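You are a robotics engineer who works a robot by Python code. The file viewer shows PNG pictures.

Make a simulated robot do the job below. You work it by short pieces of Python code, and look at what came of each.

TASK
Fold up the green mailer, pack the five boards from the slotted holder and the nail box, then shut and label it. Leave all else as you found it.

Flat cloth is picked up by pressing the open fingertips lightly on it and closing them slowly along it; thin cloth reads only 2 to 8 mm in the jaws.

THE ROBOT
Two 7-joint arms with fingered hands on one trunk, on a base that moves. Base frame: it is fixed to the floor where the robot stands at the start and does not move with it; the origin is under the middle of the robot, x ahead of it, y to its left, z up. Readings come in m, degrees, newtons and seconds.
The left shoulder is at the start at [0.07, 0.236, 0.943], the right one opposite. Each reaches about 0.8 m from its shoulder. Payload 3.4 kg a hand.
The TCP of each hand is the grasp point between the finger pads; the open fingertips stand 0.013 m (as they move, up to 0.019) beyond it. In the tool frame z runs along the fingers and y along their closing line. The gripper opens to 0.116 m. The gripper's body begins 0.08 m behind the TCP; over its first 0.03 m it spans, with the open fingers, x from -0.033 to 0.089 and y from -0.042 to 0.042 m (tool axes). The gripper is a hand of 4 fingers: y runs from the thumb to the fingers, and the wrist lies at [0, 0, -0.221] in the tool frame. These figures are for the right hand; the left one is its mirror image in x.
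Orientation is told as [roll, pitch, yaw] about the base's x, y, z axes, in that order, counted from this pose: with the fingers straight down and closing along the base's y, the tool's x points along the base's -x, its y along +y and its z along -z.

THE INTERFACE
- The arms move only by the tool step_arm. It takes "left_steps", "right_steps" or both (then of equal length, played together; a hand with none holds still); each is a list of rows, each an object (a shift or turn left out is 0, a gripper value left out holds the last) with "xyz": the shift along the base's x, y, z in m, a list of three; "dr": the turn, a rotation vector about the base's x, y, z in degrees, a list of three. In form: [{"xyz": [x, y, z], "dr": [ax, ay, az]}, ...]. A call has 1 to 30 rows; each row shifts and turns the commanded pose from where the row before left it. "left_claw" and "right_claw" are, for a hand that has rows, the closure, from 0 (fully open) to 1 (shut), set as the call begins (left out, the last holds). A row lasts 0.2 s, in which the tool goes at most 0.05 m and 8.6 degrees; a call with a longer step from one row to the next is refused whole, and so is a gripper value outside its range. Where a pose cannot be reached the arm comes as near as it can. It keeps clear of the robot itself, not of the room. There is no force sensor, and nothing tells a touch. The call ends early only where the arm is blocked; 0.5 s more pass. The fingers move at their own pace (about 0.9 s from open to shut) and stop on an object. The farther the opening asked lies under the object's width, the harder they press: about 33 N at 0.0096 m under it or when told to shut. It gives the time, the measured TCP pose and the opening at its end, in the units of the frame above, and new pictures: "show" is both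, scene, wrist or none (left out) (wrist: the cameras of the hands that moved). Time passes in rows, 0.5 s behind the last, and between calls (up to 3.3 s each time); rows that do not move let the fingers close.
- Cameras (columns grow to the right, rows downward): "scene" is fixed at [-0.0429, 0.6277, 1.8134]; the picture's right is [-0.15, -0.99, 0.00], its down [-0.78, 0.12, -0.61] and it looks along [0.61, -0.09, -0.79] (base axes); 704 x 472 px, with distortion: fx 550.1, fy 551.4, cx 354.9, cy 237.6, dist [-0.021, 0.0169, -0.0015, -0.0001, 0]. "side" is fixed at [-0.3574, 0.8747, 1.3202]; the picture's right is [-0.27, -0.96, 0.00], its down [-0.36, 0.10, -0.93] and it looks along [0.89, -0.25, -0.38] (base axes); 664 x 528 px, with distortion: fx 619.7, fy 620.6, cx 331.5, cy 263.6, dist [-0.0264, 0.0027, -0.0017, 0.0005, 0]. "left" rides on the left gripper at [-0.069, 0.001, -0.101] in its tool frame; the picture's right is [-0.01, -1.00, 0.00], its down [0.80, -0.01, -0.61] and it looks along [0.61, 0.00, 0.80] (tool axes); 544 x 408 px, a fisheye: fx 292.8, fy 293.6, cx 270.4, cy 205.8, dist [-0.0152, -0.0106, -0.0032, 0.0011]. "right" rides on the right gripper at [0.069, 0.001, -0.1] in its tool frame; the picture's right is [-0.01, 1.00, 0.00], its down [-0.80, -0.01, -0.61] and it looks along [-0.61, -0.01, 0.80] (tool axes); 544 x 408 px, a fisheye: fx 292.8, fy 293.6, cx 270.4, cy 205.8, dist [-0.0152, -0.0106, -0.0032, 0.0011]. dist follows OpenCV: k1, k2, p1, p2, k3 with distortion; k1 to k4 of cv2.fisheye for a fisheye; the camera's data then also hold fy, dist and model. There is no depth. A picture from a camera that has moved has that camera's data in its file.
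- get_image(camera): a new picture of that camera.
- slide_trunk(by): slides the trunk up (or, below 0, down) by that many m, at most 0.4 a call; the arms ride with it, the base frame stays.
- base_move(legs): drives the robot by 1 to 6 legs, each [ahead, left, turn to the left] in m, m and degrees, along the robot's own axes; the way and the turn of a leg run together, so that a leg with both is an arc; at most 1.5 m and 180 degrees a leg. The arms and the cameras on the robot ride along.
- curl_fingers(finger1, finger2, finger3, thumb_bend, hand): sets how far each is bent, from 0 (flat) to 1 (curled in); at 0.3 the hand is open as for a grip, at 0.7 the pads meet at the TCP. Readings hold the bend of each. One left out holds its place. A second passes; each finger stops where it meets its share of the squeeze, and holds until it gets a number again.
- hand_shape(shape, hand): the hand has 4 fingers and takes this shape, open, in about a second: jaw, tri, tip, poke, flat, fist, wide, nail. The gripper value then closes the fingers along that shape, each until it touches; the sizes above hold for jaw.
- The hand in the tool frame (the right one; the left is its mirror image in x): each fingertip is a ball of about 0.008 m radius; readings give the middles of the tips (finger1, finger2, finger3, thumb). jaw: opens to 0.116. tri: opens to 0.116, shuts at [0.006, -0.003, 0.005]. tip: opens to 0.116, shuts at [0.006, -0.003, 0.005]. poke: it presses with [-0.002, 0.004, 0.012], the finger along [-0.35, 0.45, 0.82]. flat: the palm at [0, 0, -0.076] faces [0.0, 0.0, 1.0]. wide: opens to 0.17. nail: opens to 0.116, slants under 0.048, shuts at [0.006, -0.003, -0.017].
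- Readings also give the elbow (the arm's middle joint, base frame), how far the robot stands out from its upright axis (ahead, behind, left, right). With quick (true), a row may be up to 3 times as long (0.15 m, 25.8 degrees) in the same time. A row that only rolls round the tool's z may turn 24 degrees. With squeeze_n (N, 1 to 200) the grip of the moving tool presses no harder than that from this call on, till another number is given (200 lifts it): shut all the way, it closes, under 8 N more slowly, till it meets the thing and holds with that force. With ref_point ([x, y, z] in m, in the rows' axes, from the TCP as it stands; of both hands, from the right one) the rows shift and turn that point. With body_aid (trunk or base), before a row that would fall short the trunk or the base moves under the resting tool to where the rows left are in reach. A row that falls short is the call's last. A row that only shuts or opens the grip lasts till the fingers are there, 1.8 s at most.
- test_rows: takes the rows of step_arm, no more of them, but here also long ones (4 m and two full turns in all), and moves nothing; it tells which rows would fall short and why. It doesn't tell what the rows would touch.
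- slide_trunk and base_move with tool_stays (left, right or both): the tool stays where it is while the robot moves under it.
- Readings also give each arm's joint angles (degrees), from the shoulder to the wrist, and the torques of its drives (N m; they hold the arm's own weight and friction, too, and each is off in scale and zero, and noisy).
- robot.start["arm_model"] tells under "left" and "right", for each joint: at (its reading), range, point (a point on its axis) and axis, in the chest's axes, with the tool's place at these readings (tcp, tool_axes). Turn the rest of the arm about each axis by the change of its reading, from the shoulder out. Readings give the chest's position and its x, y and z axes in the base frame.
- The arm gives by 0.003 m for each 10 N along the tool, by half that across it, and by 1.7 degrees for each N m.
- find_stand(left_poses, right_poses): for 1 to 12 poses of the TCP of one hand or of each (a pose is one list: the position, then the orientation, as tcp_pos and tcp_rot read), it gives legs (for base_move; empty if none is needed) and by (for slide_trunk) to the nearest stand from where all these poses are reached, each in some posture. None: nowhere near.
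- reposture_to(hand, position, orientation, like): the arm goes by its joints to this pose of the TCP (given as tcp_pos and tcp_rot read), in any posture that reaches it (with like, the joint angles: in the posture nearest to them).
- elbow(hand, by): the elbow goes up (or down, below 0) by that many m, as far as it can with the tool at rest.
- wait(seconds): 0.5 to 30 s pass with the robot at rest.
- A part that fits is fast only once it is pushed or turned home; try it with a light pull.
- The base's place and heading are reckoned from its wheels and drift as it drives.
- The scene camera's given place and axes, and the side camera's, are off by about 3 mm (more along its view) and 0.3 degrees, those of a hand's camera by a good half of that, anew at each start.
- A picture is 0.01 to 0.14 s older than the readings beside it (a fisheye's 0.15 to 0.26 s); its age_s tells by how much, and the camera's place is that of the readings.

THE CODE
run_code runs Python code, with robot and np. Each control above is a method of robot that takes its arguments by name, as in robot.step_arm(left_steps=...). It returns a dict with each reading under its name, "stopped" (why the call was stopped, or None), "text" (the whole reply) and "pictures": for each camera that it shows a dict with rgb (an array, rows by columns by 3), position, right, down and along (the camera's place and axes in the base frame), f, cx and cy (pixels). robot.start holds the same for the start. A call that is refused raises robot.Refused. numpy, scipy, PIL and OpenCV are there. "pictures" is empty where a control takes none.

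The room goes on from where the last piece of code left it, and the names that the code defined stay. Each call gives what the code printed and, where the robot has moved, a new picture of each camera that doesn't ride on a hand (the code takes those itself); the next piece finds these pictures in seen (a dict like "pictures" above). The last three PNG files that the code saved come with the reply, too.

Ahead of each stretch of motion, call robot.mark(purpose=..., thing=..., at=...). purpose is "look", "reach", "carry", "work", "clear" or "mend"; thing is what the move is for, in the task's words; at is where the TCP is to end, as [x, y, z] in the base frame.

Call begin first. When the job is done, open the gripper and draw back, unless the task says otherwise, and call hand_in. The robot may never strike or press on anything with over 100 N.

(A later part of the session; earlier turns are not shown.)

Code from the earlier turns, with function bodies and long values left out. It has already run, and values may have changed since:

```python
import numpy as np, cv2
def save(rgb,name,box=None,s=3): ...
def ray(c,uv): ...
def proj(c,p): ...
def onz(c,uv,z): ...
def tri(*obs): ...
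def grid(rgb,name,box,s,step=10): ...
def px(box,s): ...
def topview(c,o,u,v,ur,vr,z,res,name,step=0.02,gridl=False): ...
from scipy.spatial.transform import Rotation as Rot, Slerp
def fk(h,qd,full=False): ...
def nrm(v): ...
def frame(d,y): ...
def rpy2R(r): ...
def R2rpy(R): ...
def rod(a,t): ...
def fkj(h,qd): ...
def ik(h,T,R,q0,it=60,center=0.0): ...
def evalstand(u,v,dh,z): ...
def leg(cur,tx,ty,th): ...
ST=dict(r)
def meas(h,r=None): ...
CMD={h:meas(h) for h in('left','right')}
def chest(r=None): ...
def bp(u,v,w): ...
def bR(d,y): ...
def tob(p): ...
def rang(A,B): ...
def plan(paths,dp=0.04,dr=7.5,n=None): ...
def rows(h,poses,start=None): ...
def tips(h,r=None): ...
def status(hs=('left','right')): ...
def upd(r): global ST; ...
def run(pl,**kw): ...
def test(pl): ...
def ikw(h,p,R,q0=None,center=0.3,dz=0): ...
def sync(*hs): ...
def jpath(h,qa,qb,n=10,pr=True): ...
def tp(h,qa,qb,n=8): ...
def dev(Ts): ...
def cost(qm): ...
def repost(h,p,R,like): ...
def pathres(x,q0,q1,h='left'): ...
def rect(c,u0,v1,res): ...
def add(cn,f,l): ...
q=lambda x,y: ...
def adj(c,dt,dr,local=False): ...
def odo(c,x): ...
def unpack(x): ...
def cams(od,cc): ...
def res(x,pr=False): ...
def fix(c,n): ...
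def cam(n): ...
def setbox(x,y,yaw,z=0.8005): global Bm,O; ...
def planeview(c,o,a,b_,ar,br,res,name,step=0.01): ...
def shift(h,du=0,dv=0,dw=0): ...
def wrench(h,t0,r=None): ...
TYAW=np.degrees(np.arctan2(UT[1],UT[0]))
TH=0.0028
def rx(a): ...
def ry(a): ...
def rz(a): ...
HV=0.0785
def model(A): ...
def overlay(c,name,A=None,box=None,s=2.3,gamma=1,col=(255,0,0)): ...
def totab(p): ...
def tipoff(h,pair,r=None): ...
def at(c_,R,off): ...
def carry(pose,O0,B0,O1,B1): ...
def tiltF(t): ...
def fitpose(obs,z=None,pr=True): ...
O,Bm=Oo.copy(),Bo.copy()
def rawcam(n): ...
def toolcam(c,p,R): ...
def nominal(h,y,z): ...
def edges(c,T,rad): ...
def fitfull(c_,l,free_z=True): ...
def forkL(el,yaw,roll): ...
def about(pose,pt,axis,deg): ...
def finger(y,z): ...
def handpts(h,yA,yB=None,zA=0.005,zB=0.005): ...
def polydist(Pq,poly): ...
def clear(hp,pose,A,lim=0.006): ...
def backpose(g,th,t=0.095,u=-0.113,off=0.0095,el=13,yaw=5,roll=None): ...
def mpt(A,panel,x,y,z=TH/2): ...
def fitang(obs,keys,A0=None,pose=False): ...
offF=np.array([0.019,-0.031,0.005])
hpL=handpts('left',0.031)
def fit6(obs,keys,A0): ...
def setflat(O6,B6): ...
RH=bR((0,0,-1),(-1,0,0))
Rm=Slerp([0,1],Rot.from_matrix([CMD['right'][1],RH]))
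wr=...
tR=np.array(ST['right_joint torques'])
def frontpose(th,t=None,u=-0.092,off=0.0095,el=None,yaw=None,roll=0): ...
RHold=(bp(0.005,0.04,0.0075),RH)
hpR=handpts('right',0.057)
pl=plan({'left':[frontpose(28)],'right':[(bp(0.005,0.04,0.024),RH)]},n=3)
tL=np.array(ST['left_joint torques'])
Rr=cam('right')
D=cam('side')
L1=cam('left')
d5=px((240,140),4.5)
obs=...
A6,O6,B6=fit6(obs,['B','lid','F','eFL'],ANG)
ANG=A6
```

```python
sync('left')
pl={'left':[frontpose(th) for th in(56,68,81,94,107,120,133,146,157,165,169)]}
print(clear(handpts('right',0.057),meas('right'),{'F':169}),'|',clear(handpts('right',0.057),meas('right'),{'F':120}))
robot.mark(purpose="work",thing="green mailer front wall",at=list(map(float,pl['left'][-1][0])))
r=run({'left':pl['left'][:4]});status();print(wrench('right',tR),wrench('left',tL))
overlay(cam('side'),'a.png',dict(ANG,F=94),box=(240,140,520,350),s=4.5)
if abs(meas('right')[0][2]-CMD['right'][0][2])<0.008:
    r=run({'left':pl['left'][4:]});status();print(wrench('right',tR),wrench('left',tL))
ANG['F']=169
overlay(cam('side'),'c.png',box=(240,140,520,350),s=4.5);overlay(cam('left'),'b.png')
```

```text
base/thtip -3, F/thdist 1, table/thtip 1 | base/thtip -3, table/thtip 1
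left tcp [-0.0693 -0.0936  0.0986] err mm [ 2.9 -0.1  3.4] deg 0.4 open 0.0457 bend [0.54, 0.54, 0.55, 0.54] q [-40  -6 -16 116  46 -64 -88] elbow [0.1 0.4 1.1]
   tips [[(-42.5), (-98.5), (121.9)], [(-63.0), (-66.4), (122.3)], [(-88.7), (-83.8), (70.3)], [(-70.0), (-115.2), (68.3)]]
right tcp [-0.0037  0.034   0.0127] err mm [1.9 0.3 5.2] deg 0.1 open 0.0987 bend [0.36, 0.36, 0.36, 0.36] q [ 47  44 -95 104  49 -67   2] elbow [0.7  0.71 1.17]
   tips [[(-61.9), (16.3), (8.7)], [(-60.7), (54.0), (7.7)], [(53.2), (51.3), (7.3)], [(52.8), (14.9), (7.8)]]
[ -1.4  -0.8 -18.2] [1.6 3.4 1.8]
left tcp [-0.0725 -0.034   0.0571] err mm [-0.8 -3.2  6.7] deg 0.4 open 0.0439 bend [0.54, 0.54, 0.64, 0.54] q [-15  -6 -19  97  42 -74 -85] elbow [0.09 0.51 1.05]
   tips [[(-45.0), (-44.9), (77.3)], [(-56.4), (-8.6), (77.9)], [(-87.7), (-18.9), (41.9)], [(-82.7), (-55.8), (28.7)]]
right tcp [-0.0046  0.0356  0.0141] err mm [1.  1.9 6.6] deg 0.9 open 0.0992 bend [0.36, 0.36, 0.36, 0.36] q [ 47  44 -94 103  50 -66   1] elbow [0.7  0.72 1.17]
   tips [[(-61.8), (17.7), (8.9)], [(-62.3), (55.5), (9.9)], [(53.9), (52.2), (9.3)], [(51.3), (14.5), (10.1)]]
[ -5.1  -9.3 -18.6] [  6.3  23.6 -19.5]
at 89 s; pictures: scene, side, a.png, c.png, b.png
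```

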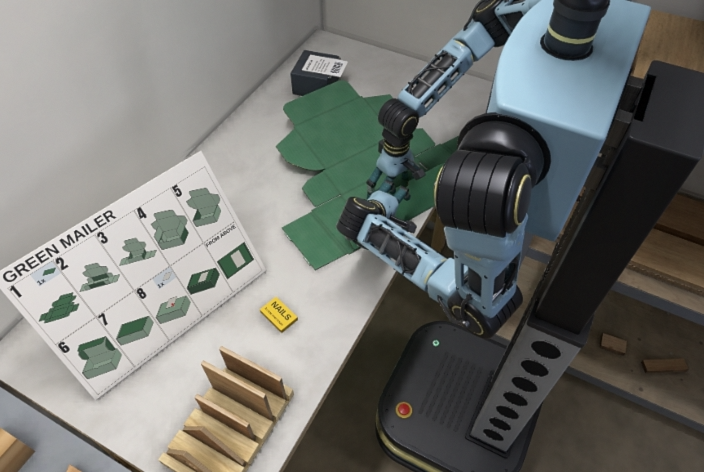

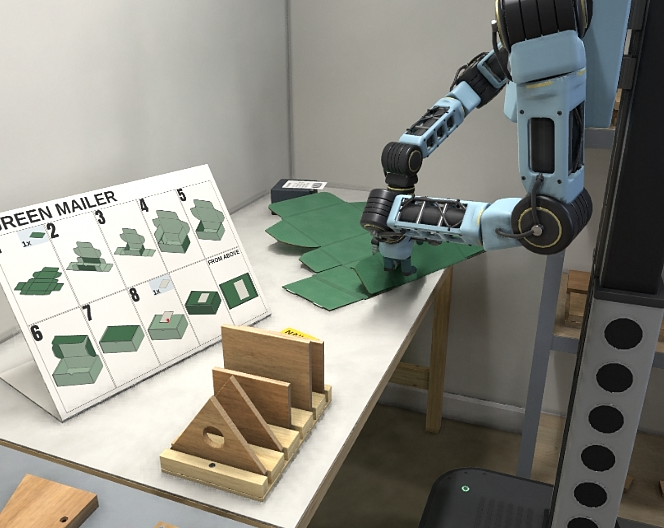

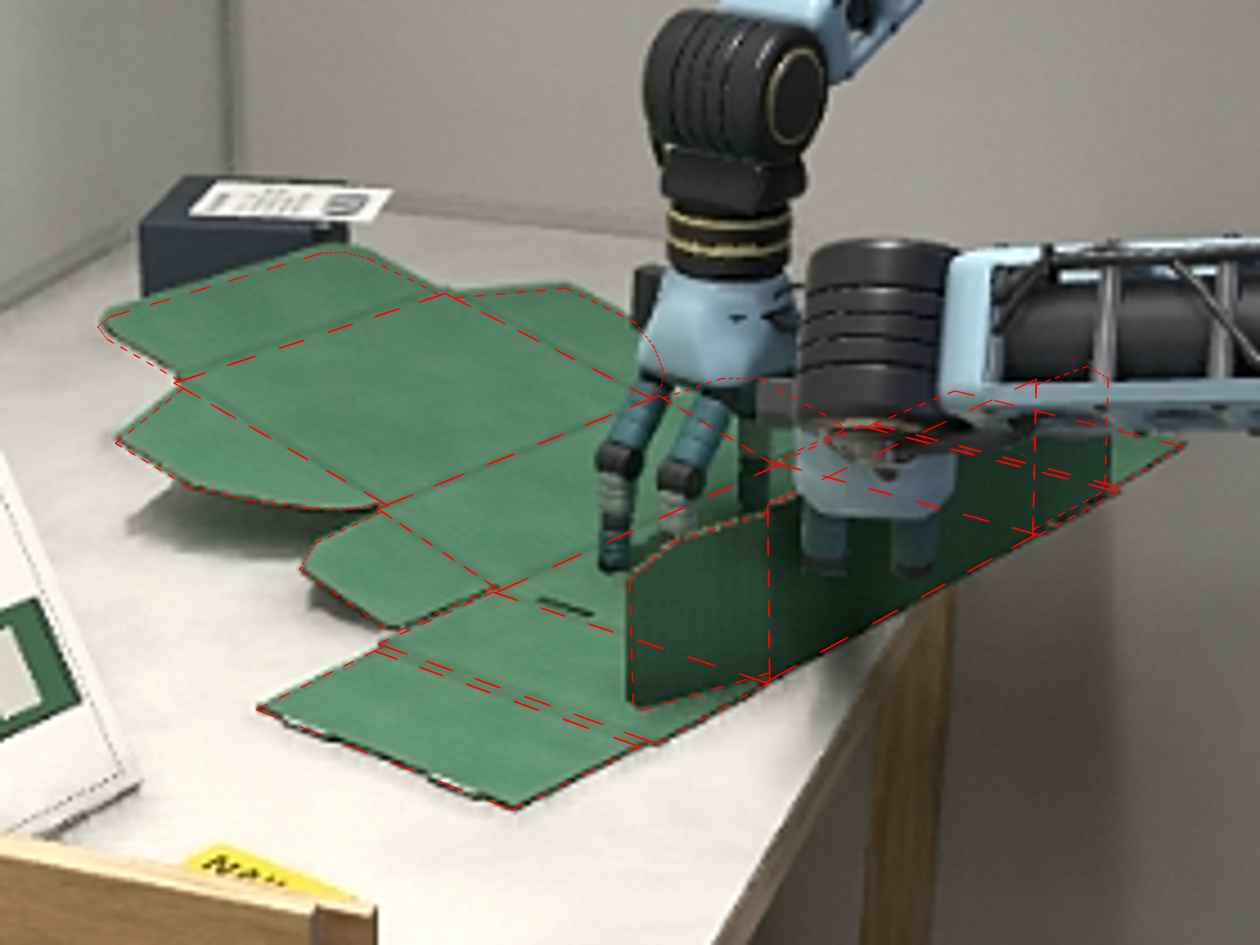

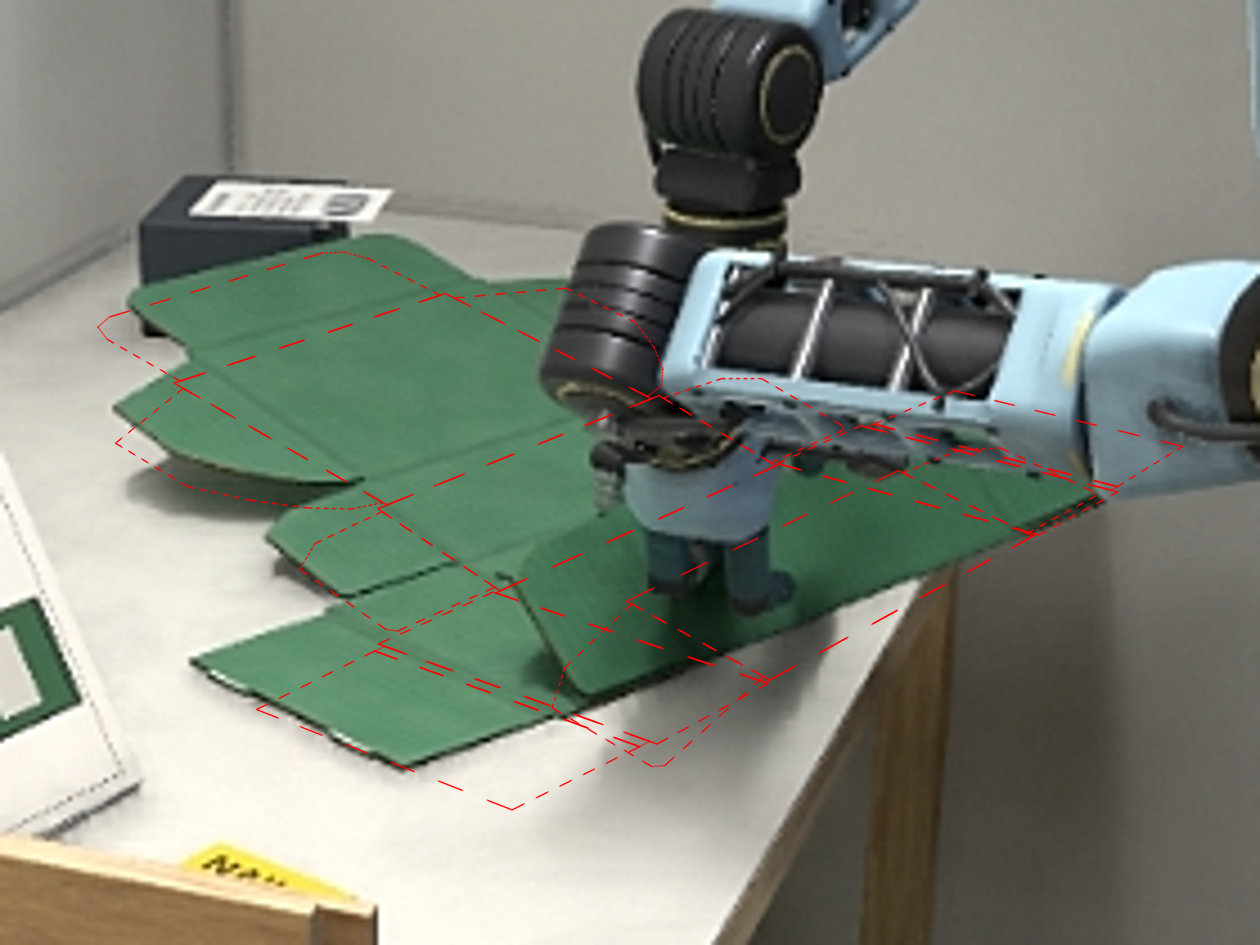

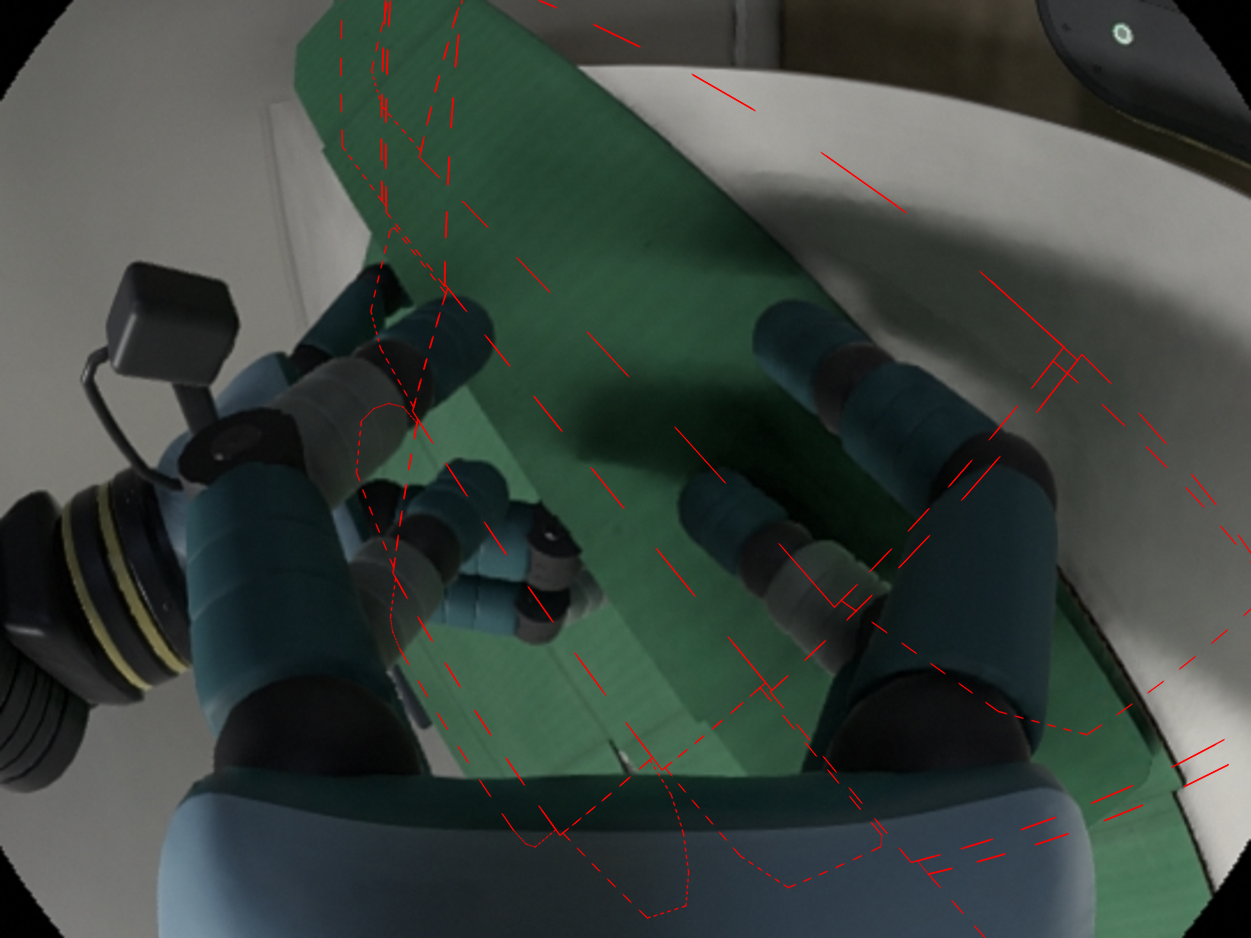

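```python
D=cam('side');L1=cam('left')
obs=[(D,d5(190,661),'iL',(-.2905,.0725)),(D,d5(404,766),'iL',(-.2905,-.0725)),(D,d5(113,408),'dL',(-.182,.282)),(D,d5(186,355),'lid',(-.1095,.315)),(D,d5(264,538),'eBL',(-.191,.143)),(D,d5(456,563),'base',(-.118,.08)),(D,d5(1101,496),'eFR',(.187,-.082,0)),(D,d5(590,694),'eFL',(-.187,-.082,0)),(D,d5(521,565),'eFL',(-.191,-.143,0)),(L1,q(700,722),'F',(-.1165,-.161,0)),(L1,q(325,148),'F',(.1165,-.161,0)),(L1,q(1181,789),'oL',(-.2036,-.08))]
A6,O6,B6=fit6(obs,['B','F','eFL'],dict(ANG,F=130,eFL=0))
setflat(O6,B6);ANG=A6;print(totab(O),np.degrees(np.arctan2(Bm[1,0],Bm[0,0]))-TYAW);status()
robot.mark(purpose="clear",thing="green mailer front wall",at=list(map(float,shift('left',0,-0.10,0.06)[0])))
r=run(plan({'left':[shift('left',0,-0.03,0.03),shift('left',0,-0.07,0.055),shift('left',0,-0.10,0.06)]},dp=0.025));status()
D=cam('side');L1=cam('left');overlay(D,'c.png',dict(ANG,F=90),box=(240,140,520,350),s=4.5);overlay(L1,'b.png',dict(ANG,F=90))
```

```text
{'B': 14.2, 'F': 137.5, 'eFL': -9.2} shift [ 1.1 20.6  0.1] pitch,roll,yaw [ 0.7 -0.4 -7.3] res [-1.   0.7 -1.9  2.   0.   0.3  0.1 -0.1 -0.1 -0.8  0.2 -0.2 -1.7  0.3  1.  -0.7 -0.4  2.2 -0.7 -0.8 -0.2 -0.1  0.6  0.5]
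[0.4487 0.8078 0.8005] -27.425810503565494
left tcp [-0.0661 -0.0636  0.0571] err mm [-0.4 -3.2  6.7] deg 0.4 open 0.0439 bend [0.54, 0.54, 0.64, 0.54] q [-15  -6 -19  97  42 -74 -85] elbow [0.09 0.51 1.05]
   tips [[(-37.4), (-70.9), (77.3)], [(-53.4), (-36.3), (77.9)], [(-83.1), (-50.5), (41.9)], [(-73.4), (-86.4), (28.7)]]
right tcp [-0.0076  0.0142  0.0141] err mm [0.8 2.  6.6] deg 0.9 open 0.0992 bend [0.36, 0.36, 0.36, 0.36] q [ 47  44 -94 103  50 -66   1] elbow [0.7  0.72 1.17]
   tips [[(-62.1), (-10.9), (8.9)], [(-67.4), (26.6), (9.9)], [(48.3), (38.1), (9.3)], [(50.6), (0.3), (10.1)]]
left tcp [-0.0653 -0.1576  0.1102] err mm [ 0.4  2.7 -0.2] deg 0.2 open 0.0456 bend [0.54, 0.54, 0.54, 0.54] q [-36   2 -18 123  42 -78 -83] elbow [0.06 0.42 1.08]
   tips [[(-36.7), (-164.9), (130.6)], [(-52.6), (-130.3), (131.1)], [(-87.2), (-147.2), (81.6)], [(-72.5), (-180.5), (81.7)]]
right tcp [-0.0086  0.0126  0.0144] err mm [-0.3  0.4  6.9] deg 0.4 open 0.0997 bend [0.36, 0.36, 0.36, 0.35] q [ 47  44 -94 104  49 -67   2] elbow [0.7  0.72 1.17]
   tips [[(-63.0), (-12.8), (9.1)], [(-67.2), (26.0), (9.4)], [(47.0), (36.9), (9.7)], [(50.3), (1.0), (9.3)]]
at 91 s; pictures: scene, side, c.png, b.png
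```

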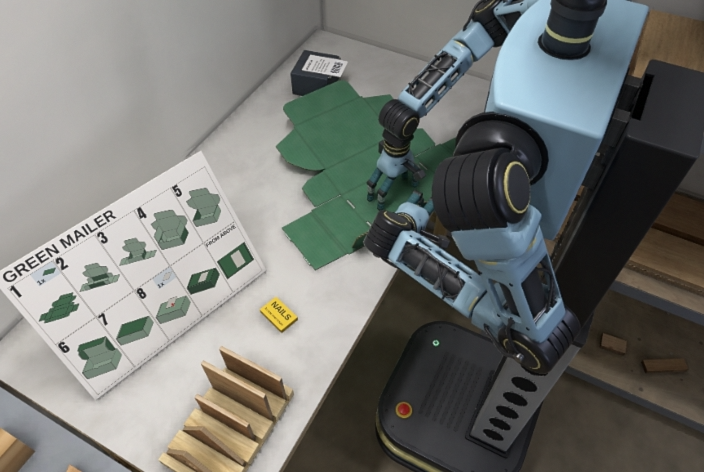

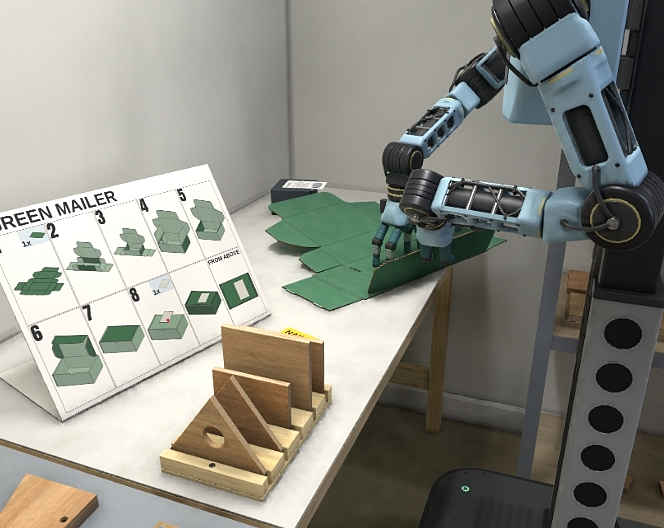

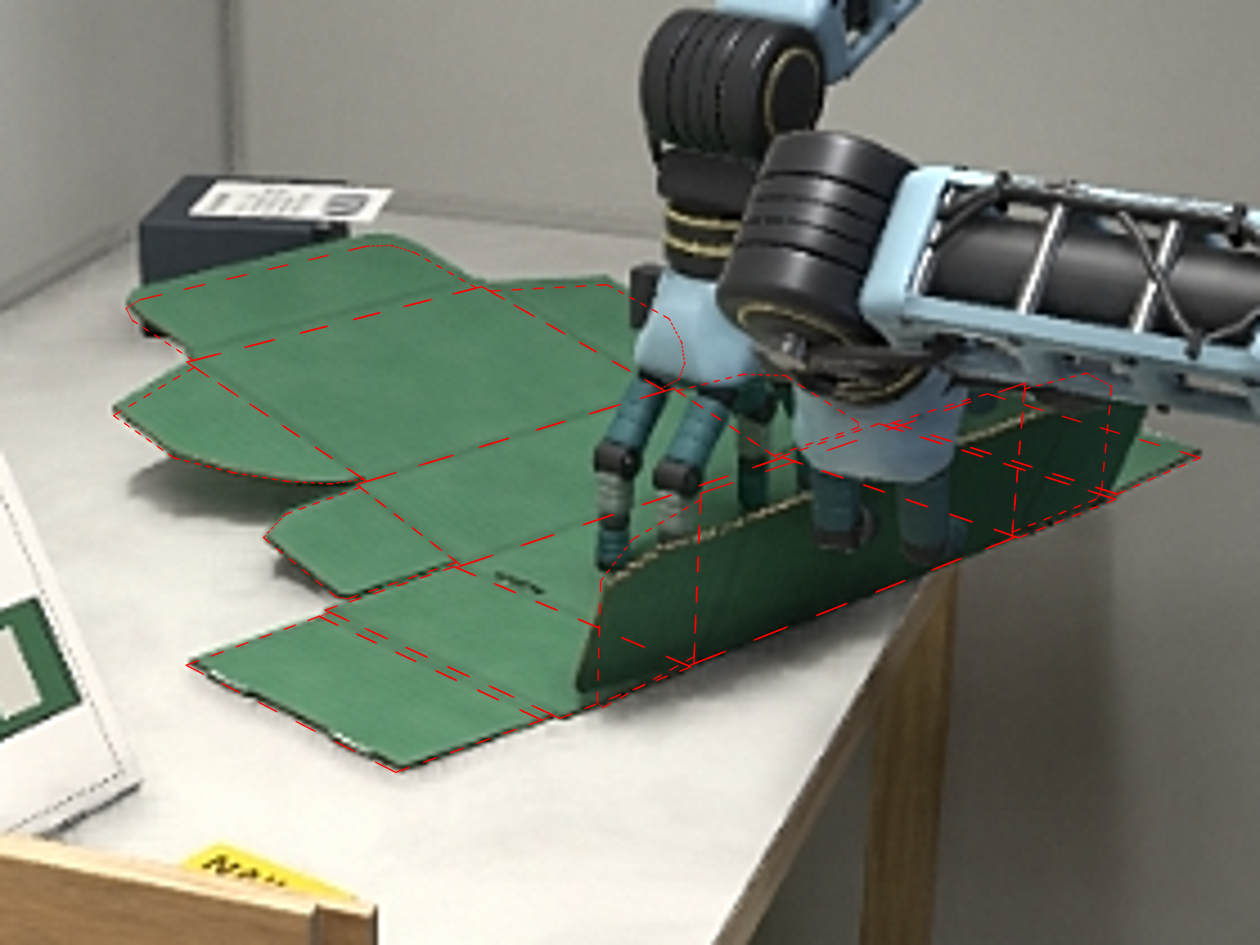

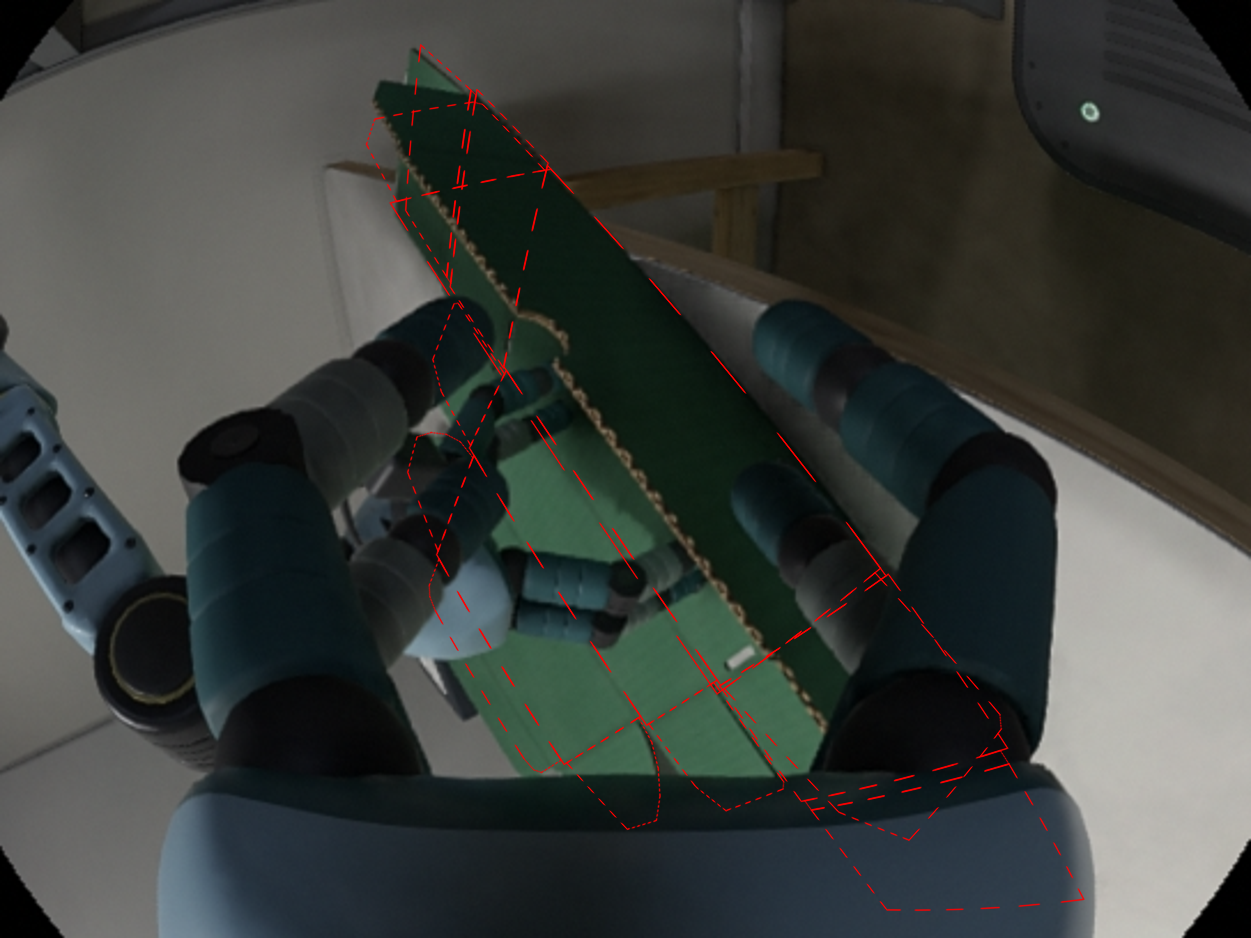

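```python
Rr=cam('right');S=cam('scene')
save(D['rgb'],'a.png',(350,225,510,310),8);overlay(Rr,'b.png')
obs=[(D,d5(578,684),'eFL',(-.191,-.086,0)),(D,d5(603,583),'eFL',(-.191,-.143,0)),(D,d5(655,548),'eFL',(-.168,-.155,0)),(D,d5(1116,489),'eFR',(.191,-.086,0)),(L1,q(378,83),'eFR',(.191,-.143,0)),(L1,q(470,96),'eFR',(.191,-.086,0)),(L1,q(518,314),'F',(.011,-.161)),(L1,q(556,360),'F',(-.011,-.161))]
A,_=fitang(obs,['F','eFL','eFR'],dict(ANG,F=72,eFL=0))
overlay(D,'c.png',A,box=(340,200,520,320),s=7)
```

```text
{'F': np.float64(70.7), 'eFL': np.float64(6.6), 'eFR': np.float64(1.3)} [] res [-1.8  0.6  0.1  0.5 -0.5  1.2 -2.5  0.6  2.2 -0.1  1.6  0.9  2.3  0.7  1.   2. ]
at 91 s; pictures: a.png, b.png, c.png
```

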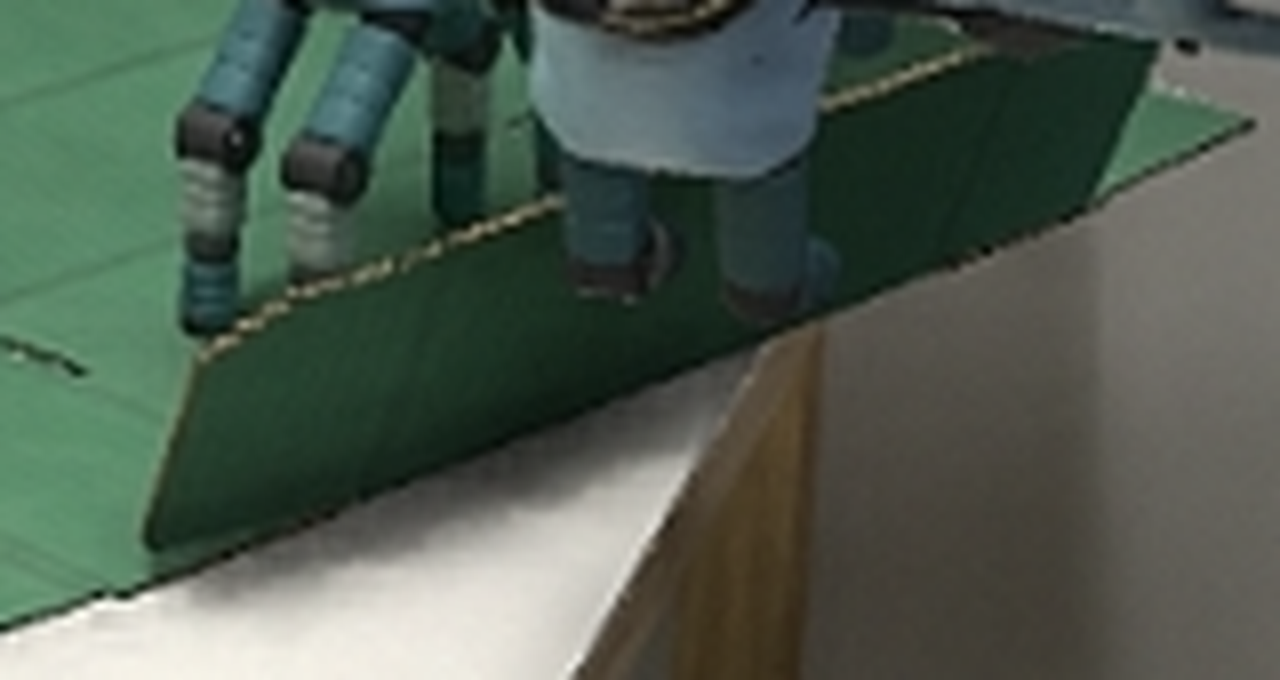

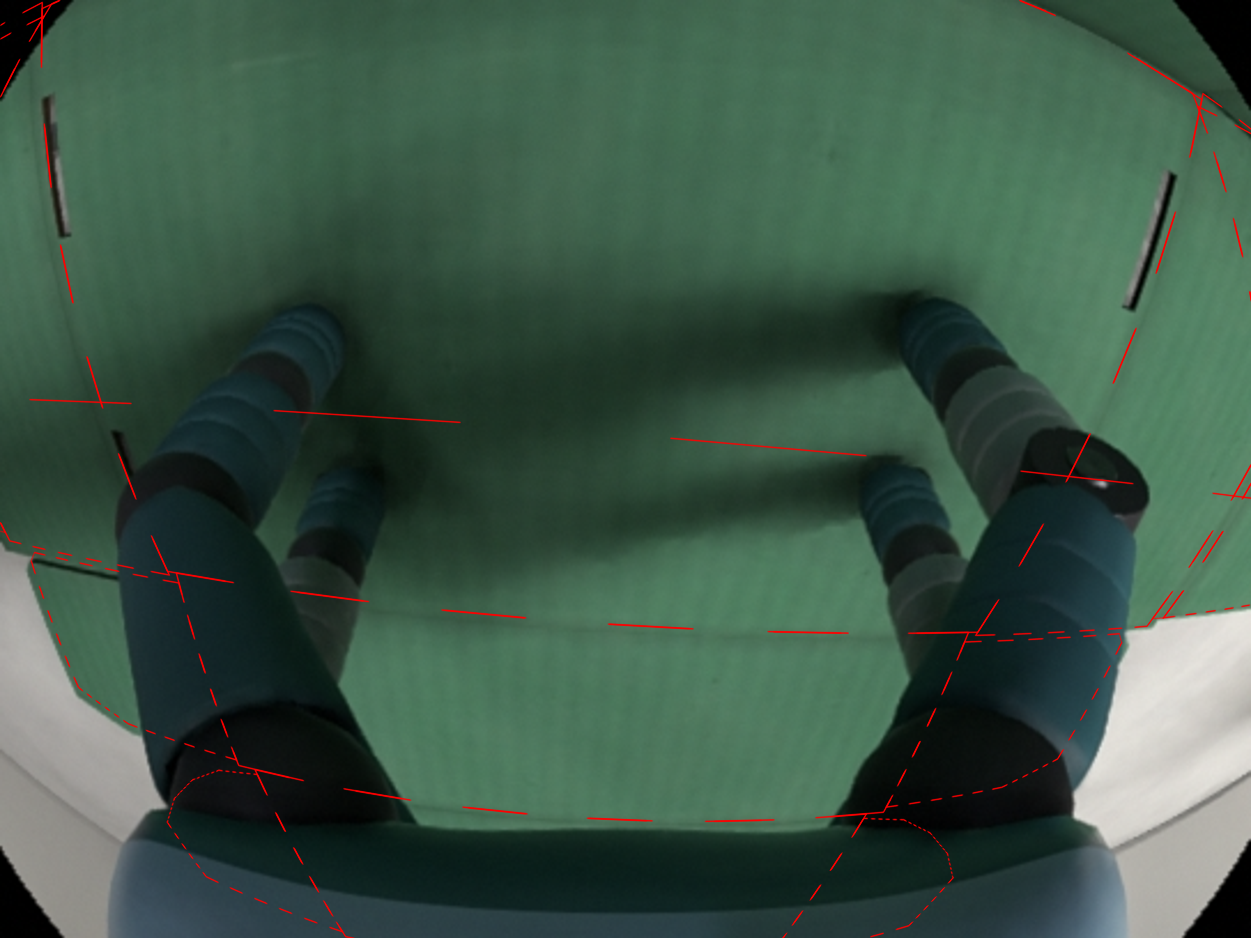

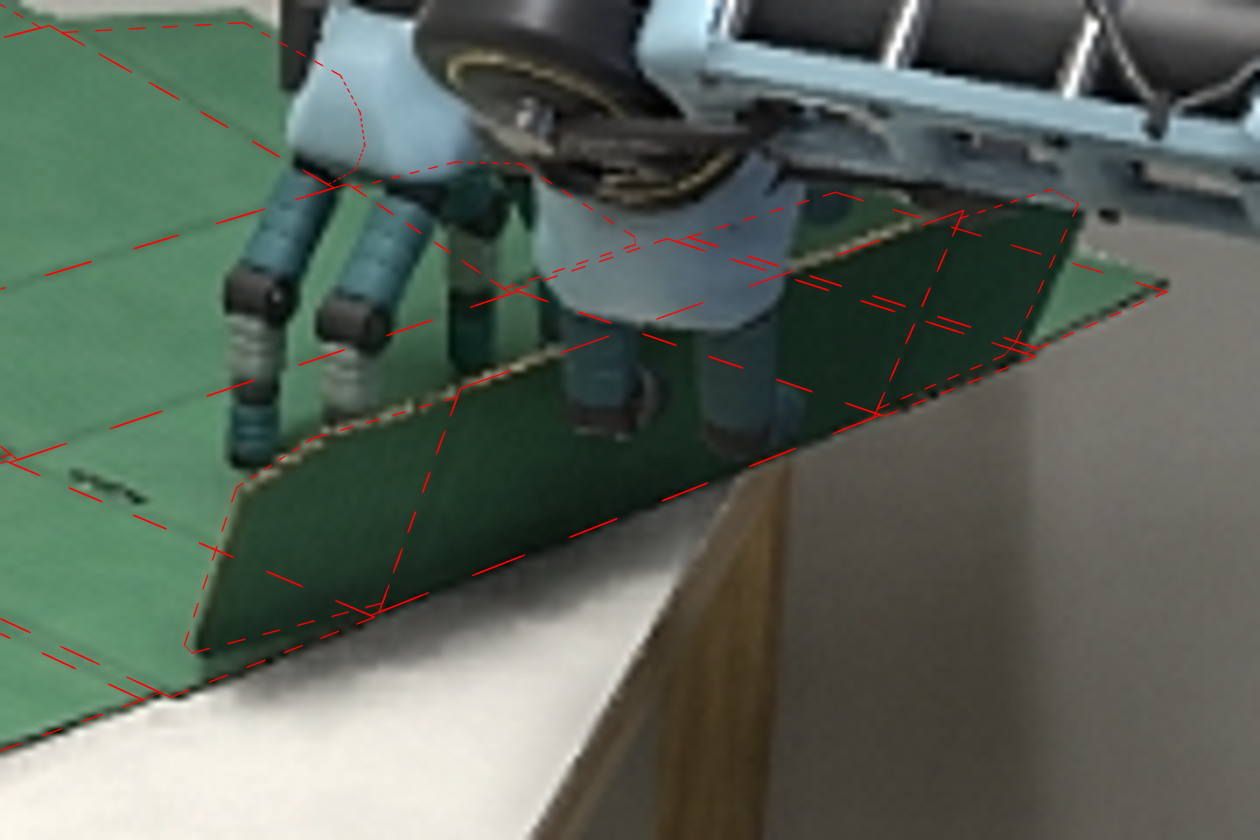

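```python
ANG=A;sync('left')
RH=bR((0,0,-1),(-1,0,0));RHold=(bp(0.0,0.043,0.0065),RH)
robot.mark(purpose="reach",thing="green mailer front wall",at=list(map(float,frontpose(70,off=0.016)[0])))
wr=[shift('right',0,0,0.016),(bp(-0.001,0.043,0.024),RH),(bp(0,0.043,0.014),RH),RHold]
wl=plan({'left':[frontpose(68,t=0.068,off=0.018)]},n=4)['left']
r=run({'right':wr,'left':wl})
robot.mark(purpose="work",thing="green mailer front wall",at=list(map(float,frontpose(172,t=0.068)[0])))
tL=np.array(ST['left_joint torques'])
r=run({'left':[frontpose(th,t=0.068) for th in(78,91,104,117,129,140)]});status();print(wrench('right',tR),wrench('left',tL))
overlay(cam('side'),'c.png',dict(ANG,F=140),box=(240,140,520,350),s=4.5);overlay(cam('left'),'b.png',dict(ANG,F=140))
```

```text
left tcp [-0.0724 -0.0471  0.0815] err mm [ 0.2 -1.7  0.8] deg 0.2 open 0.0457 bend [0.54, 0.54, 0.56, 0.54] q [ -9  -4 -19  95  48 -80 -85] elbow [0.09 0.54 1.05]
   tips [[(-45.5), (-56.9), (103.1)], [(-58.7), (-21.2), (103.5)], [(-89.9), (-34.2), (56.3)], [(-79.9), (-68.9), (52.3)]]
right tcp [0.0017 0.043  0.0135] err mm [1.7 0.  7. ] deg 0.3 open 0.0983 bend [0.36, 0.36, 0.36, 0.36] q [ 47  46 -92 101  52 -66   2] elbow [0.7  0.71 1.17]
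   tips [[(-56.5), (24.1), (8.5)], [(-56.1), (62.2), (8.8)], [(60.0), (62.5), (8.3)], [(59.0), (23.9), (9.6)]]
[ -1.9  -1.7 -16.9] [ 1.  16.3 -4.1]
at 94 s; pictures: scene, side, c.png, b.png
```

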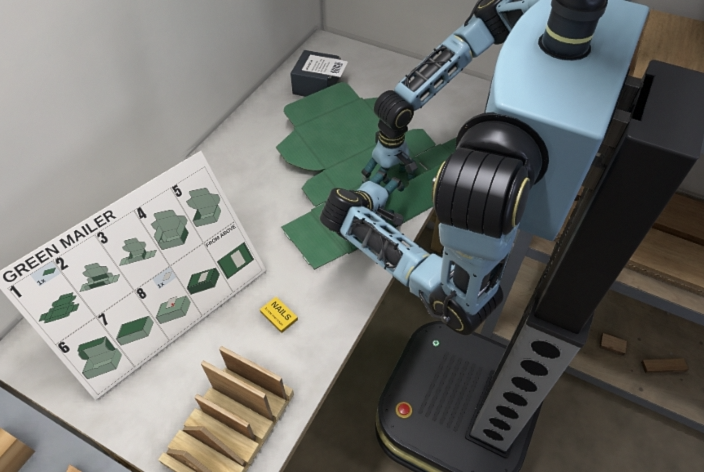

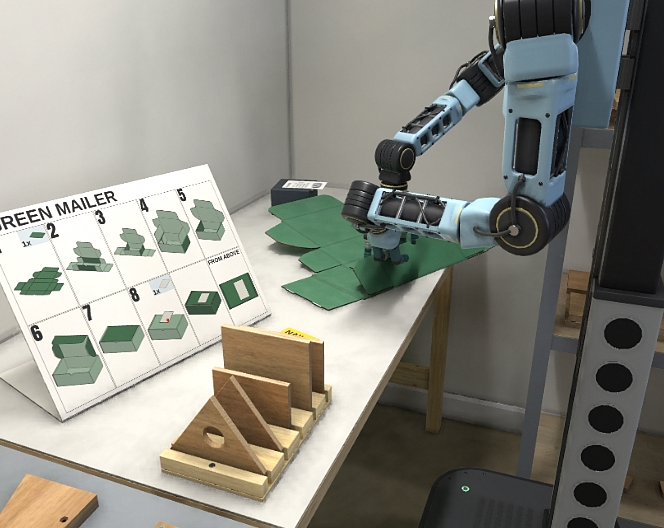

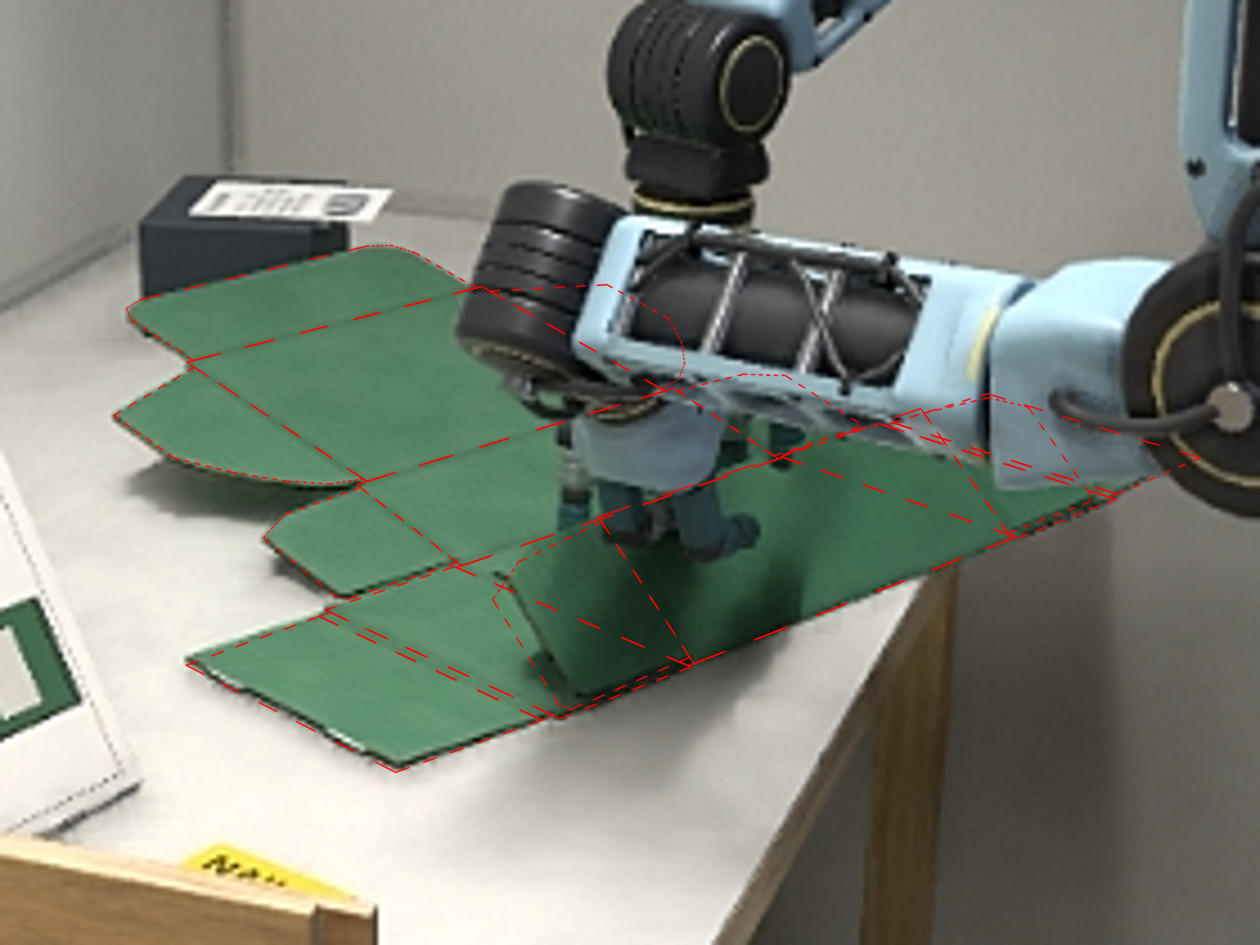

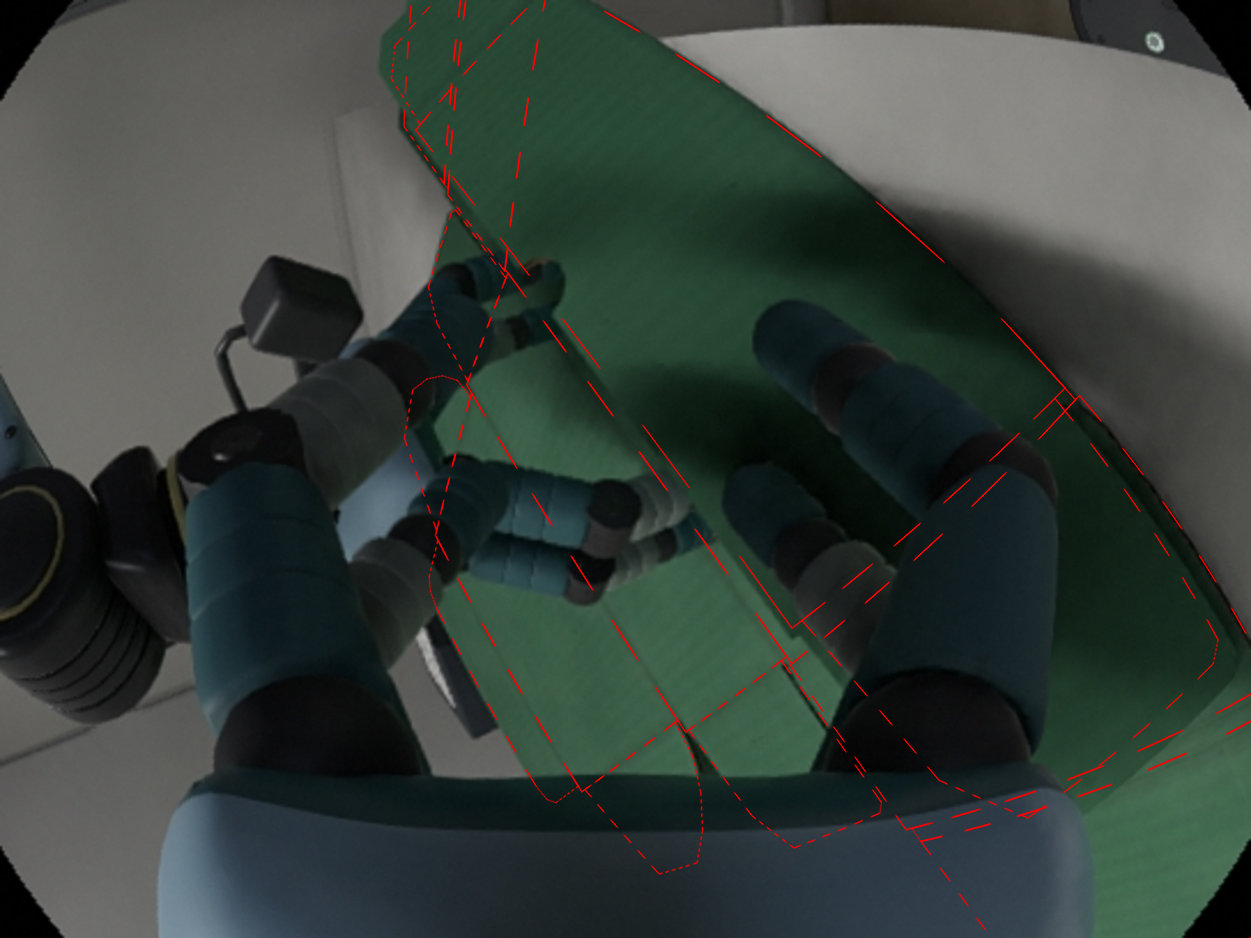

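```python
Da=cam('side')
r=run({'left':[frontpose(th,t=0.068) for th in(145,149)]});status();print(wrench('right',tR),wrench('left',tL))
D=cam('side');L1=cam('left');overlay(L1,'b.png',dict(ANG,F=136,eFL=0))
overlay(Da,'a.png',dict(ANG,F=136,eFL=0),box=(330,230,430,310),s=10);overlay(D,'c.png',dict(ANG,F=136,eFL=0),box=(330,230,430,310),s=10)
```

```text
left tcp [-0.0728 -0.0403  0.076 ] err mm [-0.4 -1.6  3.5] deg 0.6 open 0.045 bend [0.54, 0.54, 0.58, 0.54] q [ -6  -5 -20  92  47 -80 -85] elbow [0.09 0.55 1.05]
   tips [[(-45.9), (-50.8), (97.1)], [(-57.9), (-14.6), (97.4)], [(-90.1), (-26.6), (52.7)], [(-81.7), (-62.1), (47.2)]]
right tcp [0.0013 0.0431 0.0136] err mm [1.3 0.1 7.1] deg 0.5 open 0.0997 bend [0.36, 0.36, 0.36, 0.35] q [ 47  46 -92 101  52 -66   2] elbow [0.7  0.71 1.18]
   tips [[(-57.3), (24.3), (9.5)], [(-56.5), (62.4), (8.8)], [(57.7), (62.1), (8.7)], [(59.0), (24.5), (8.8)]]
[ -1.4  -3.  -15.9] [  3.4  20.8 -10.3]
at 95 s; pictures: scene, side, b.png, a.png, c.png
```

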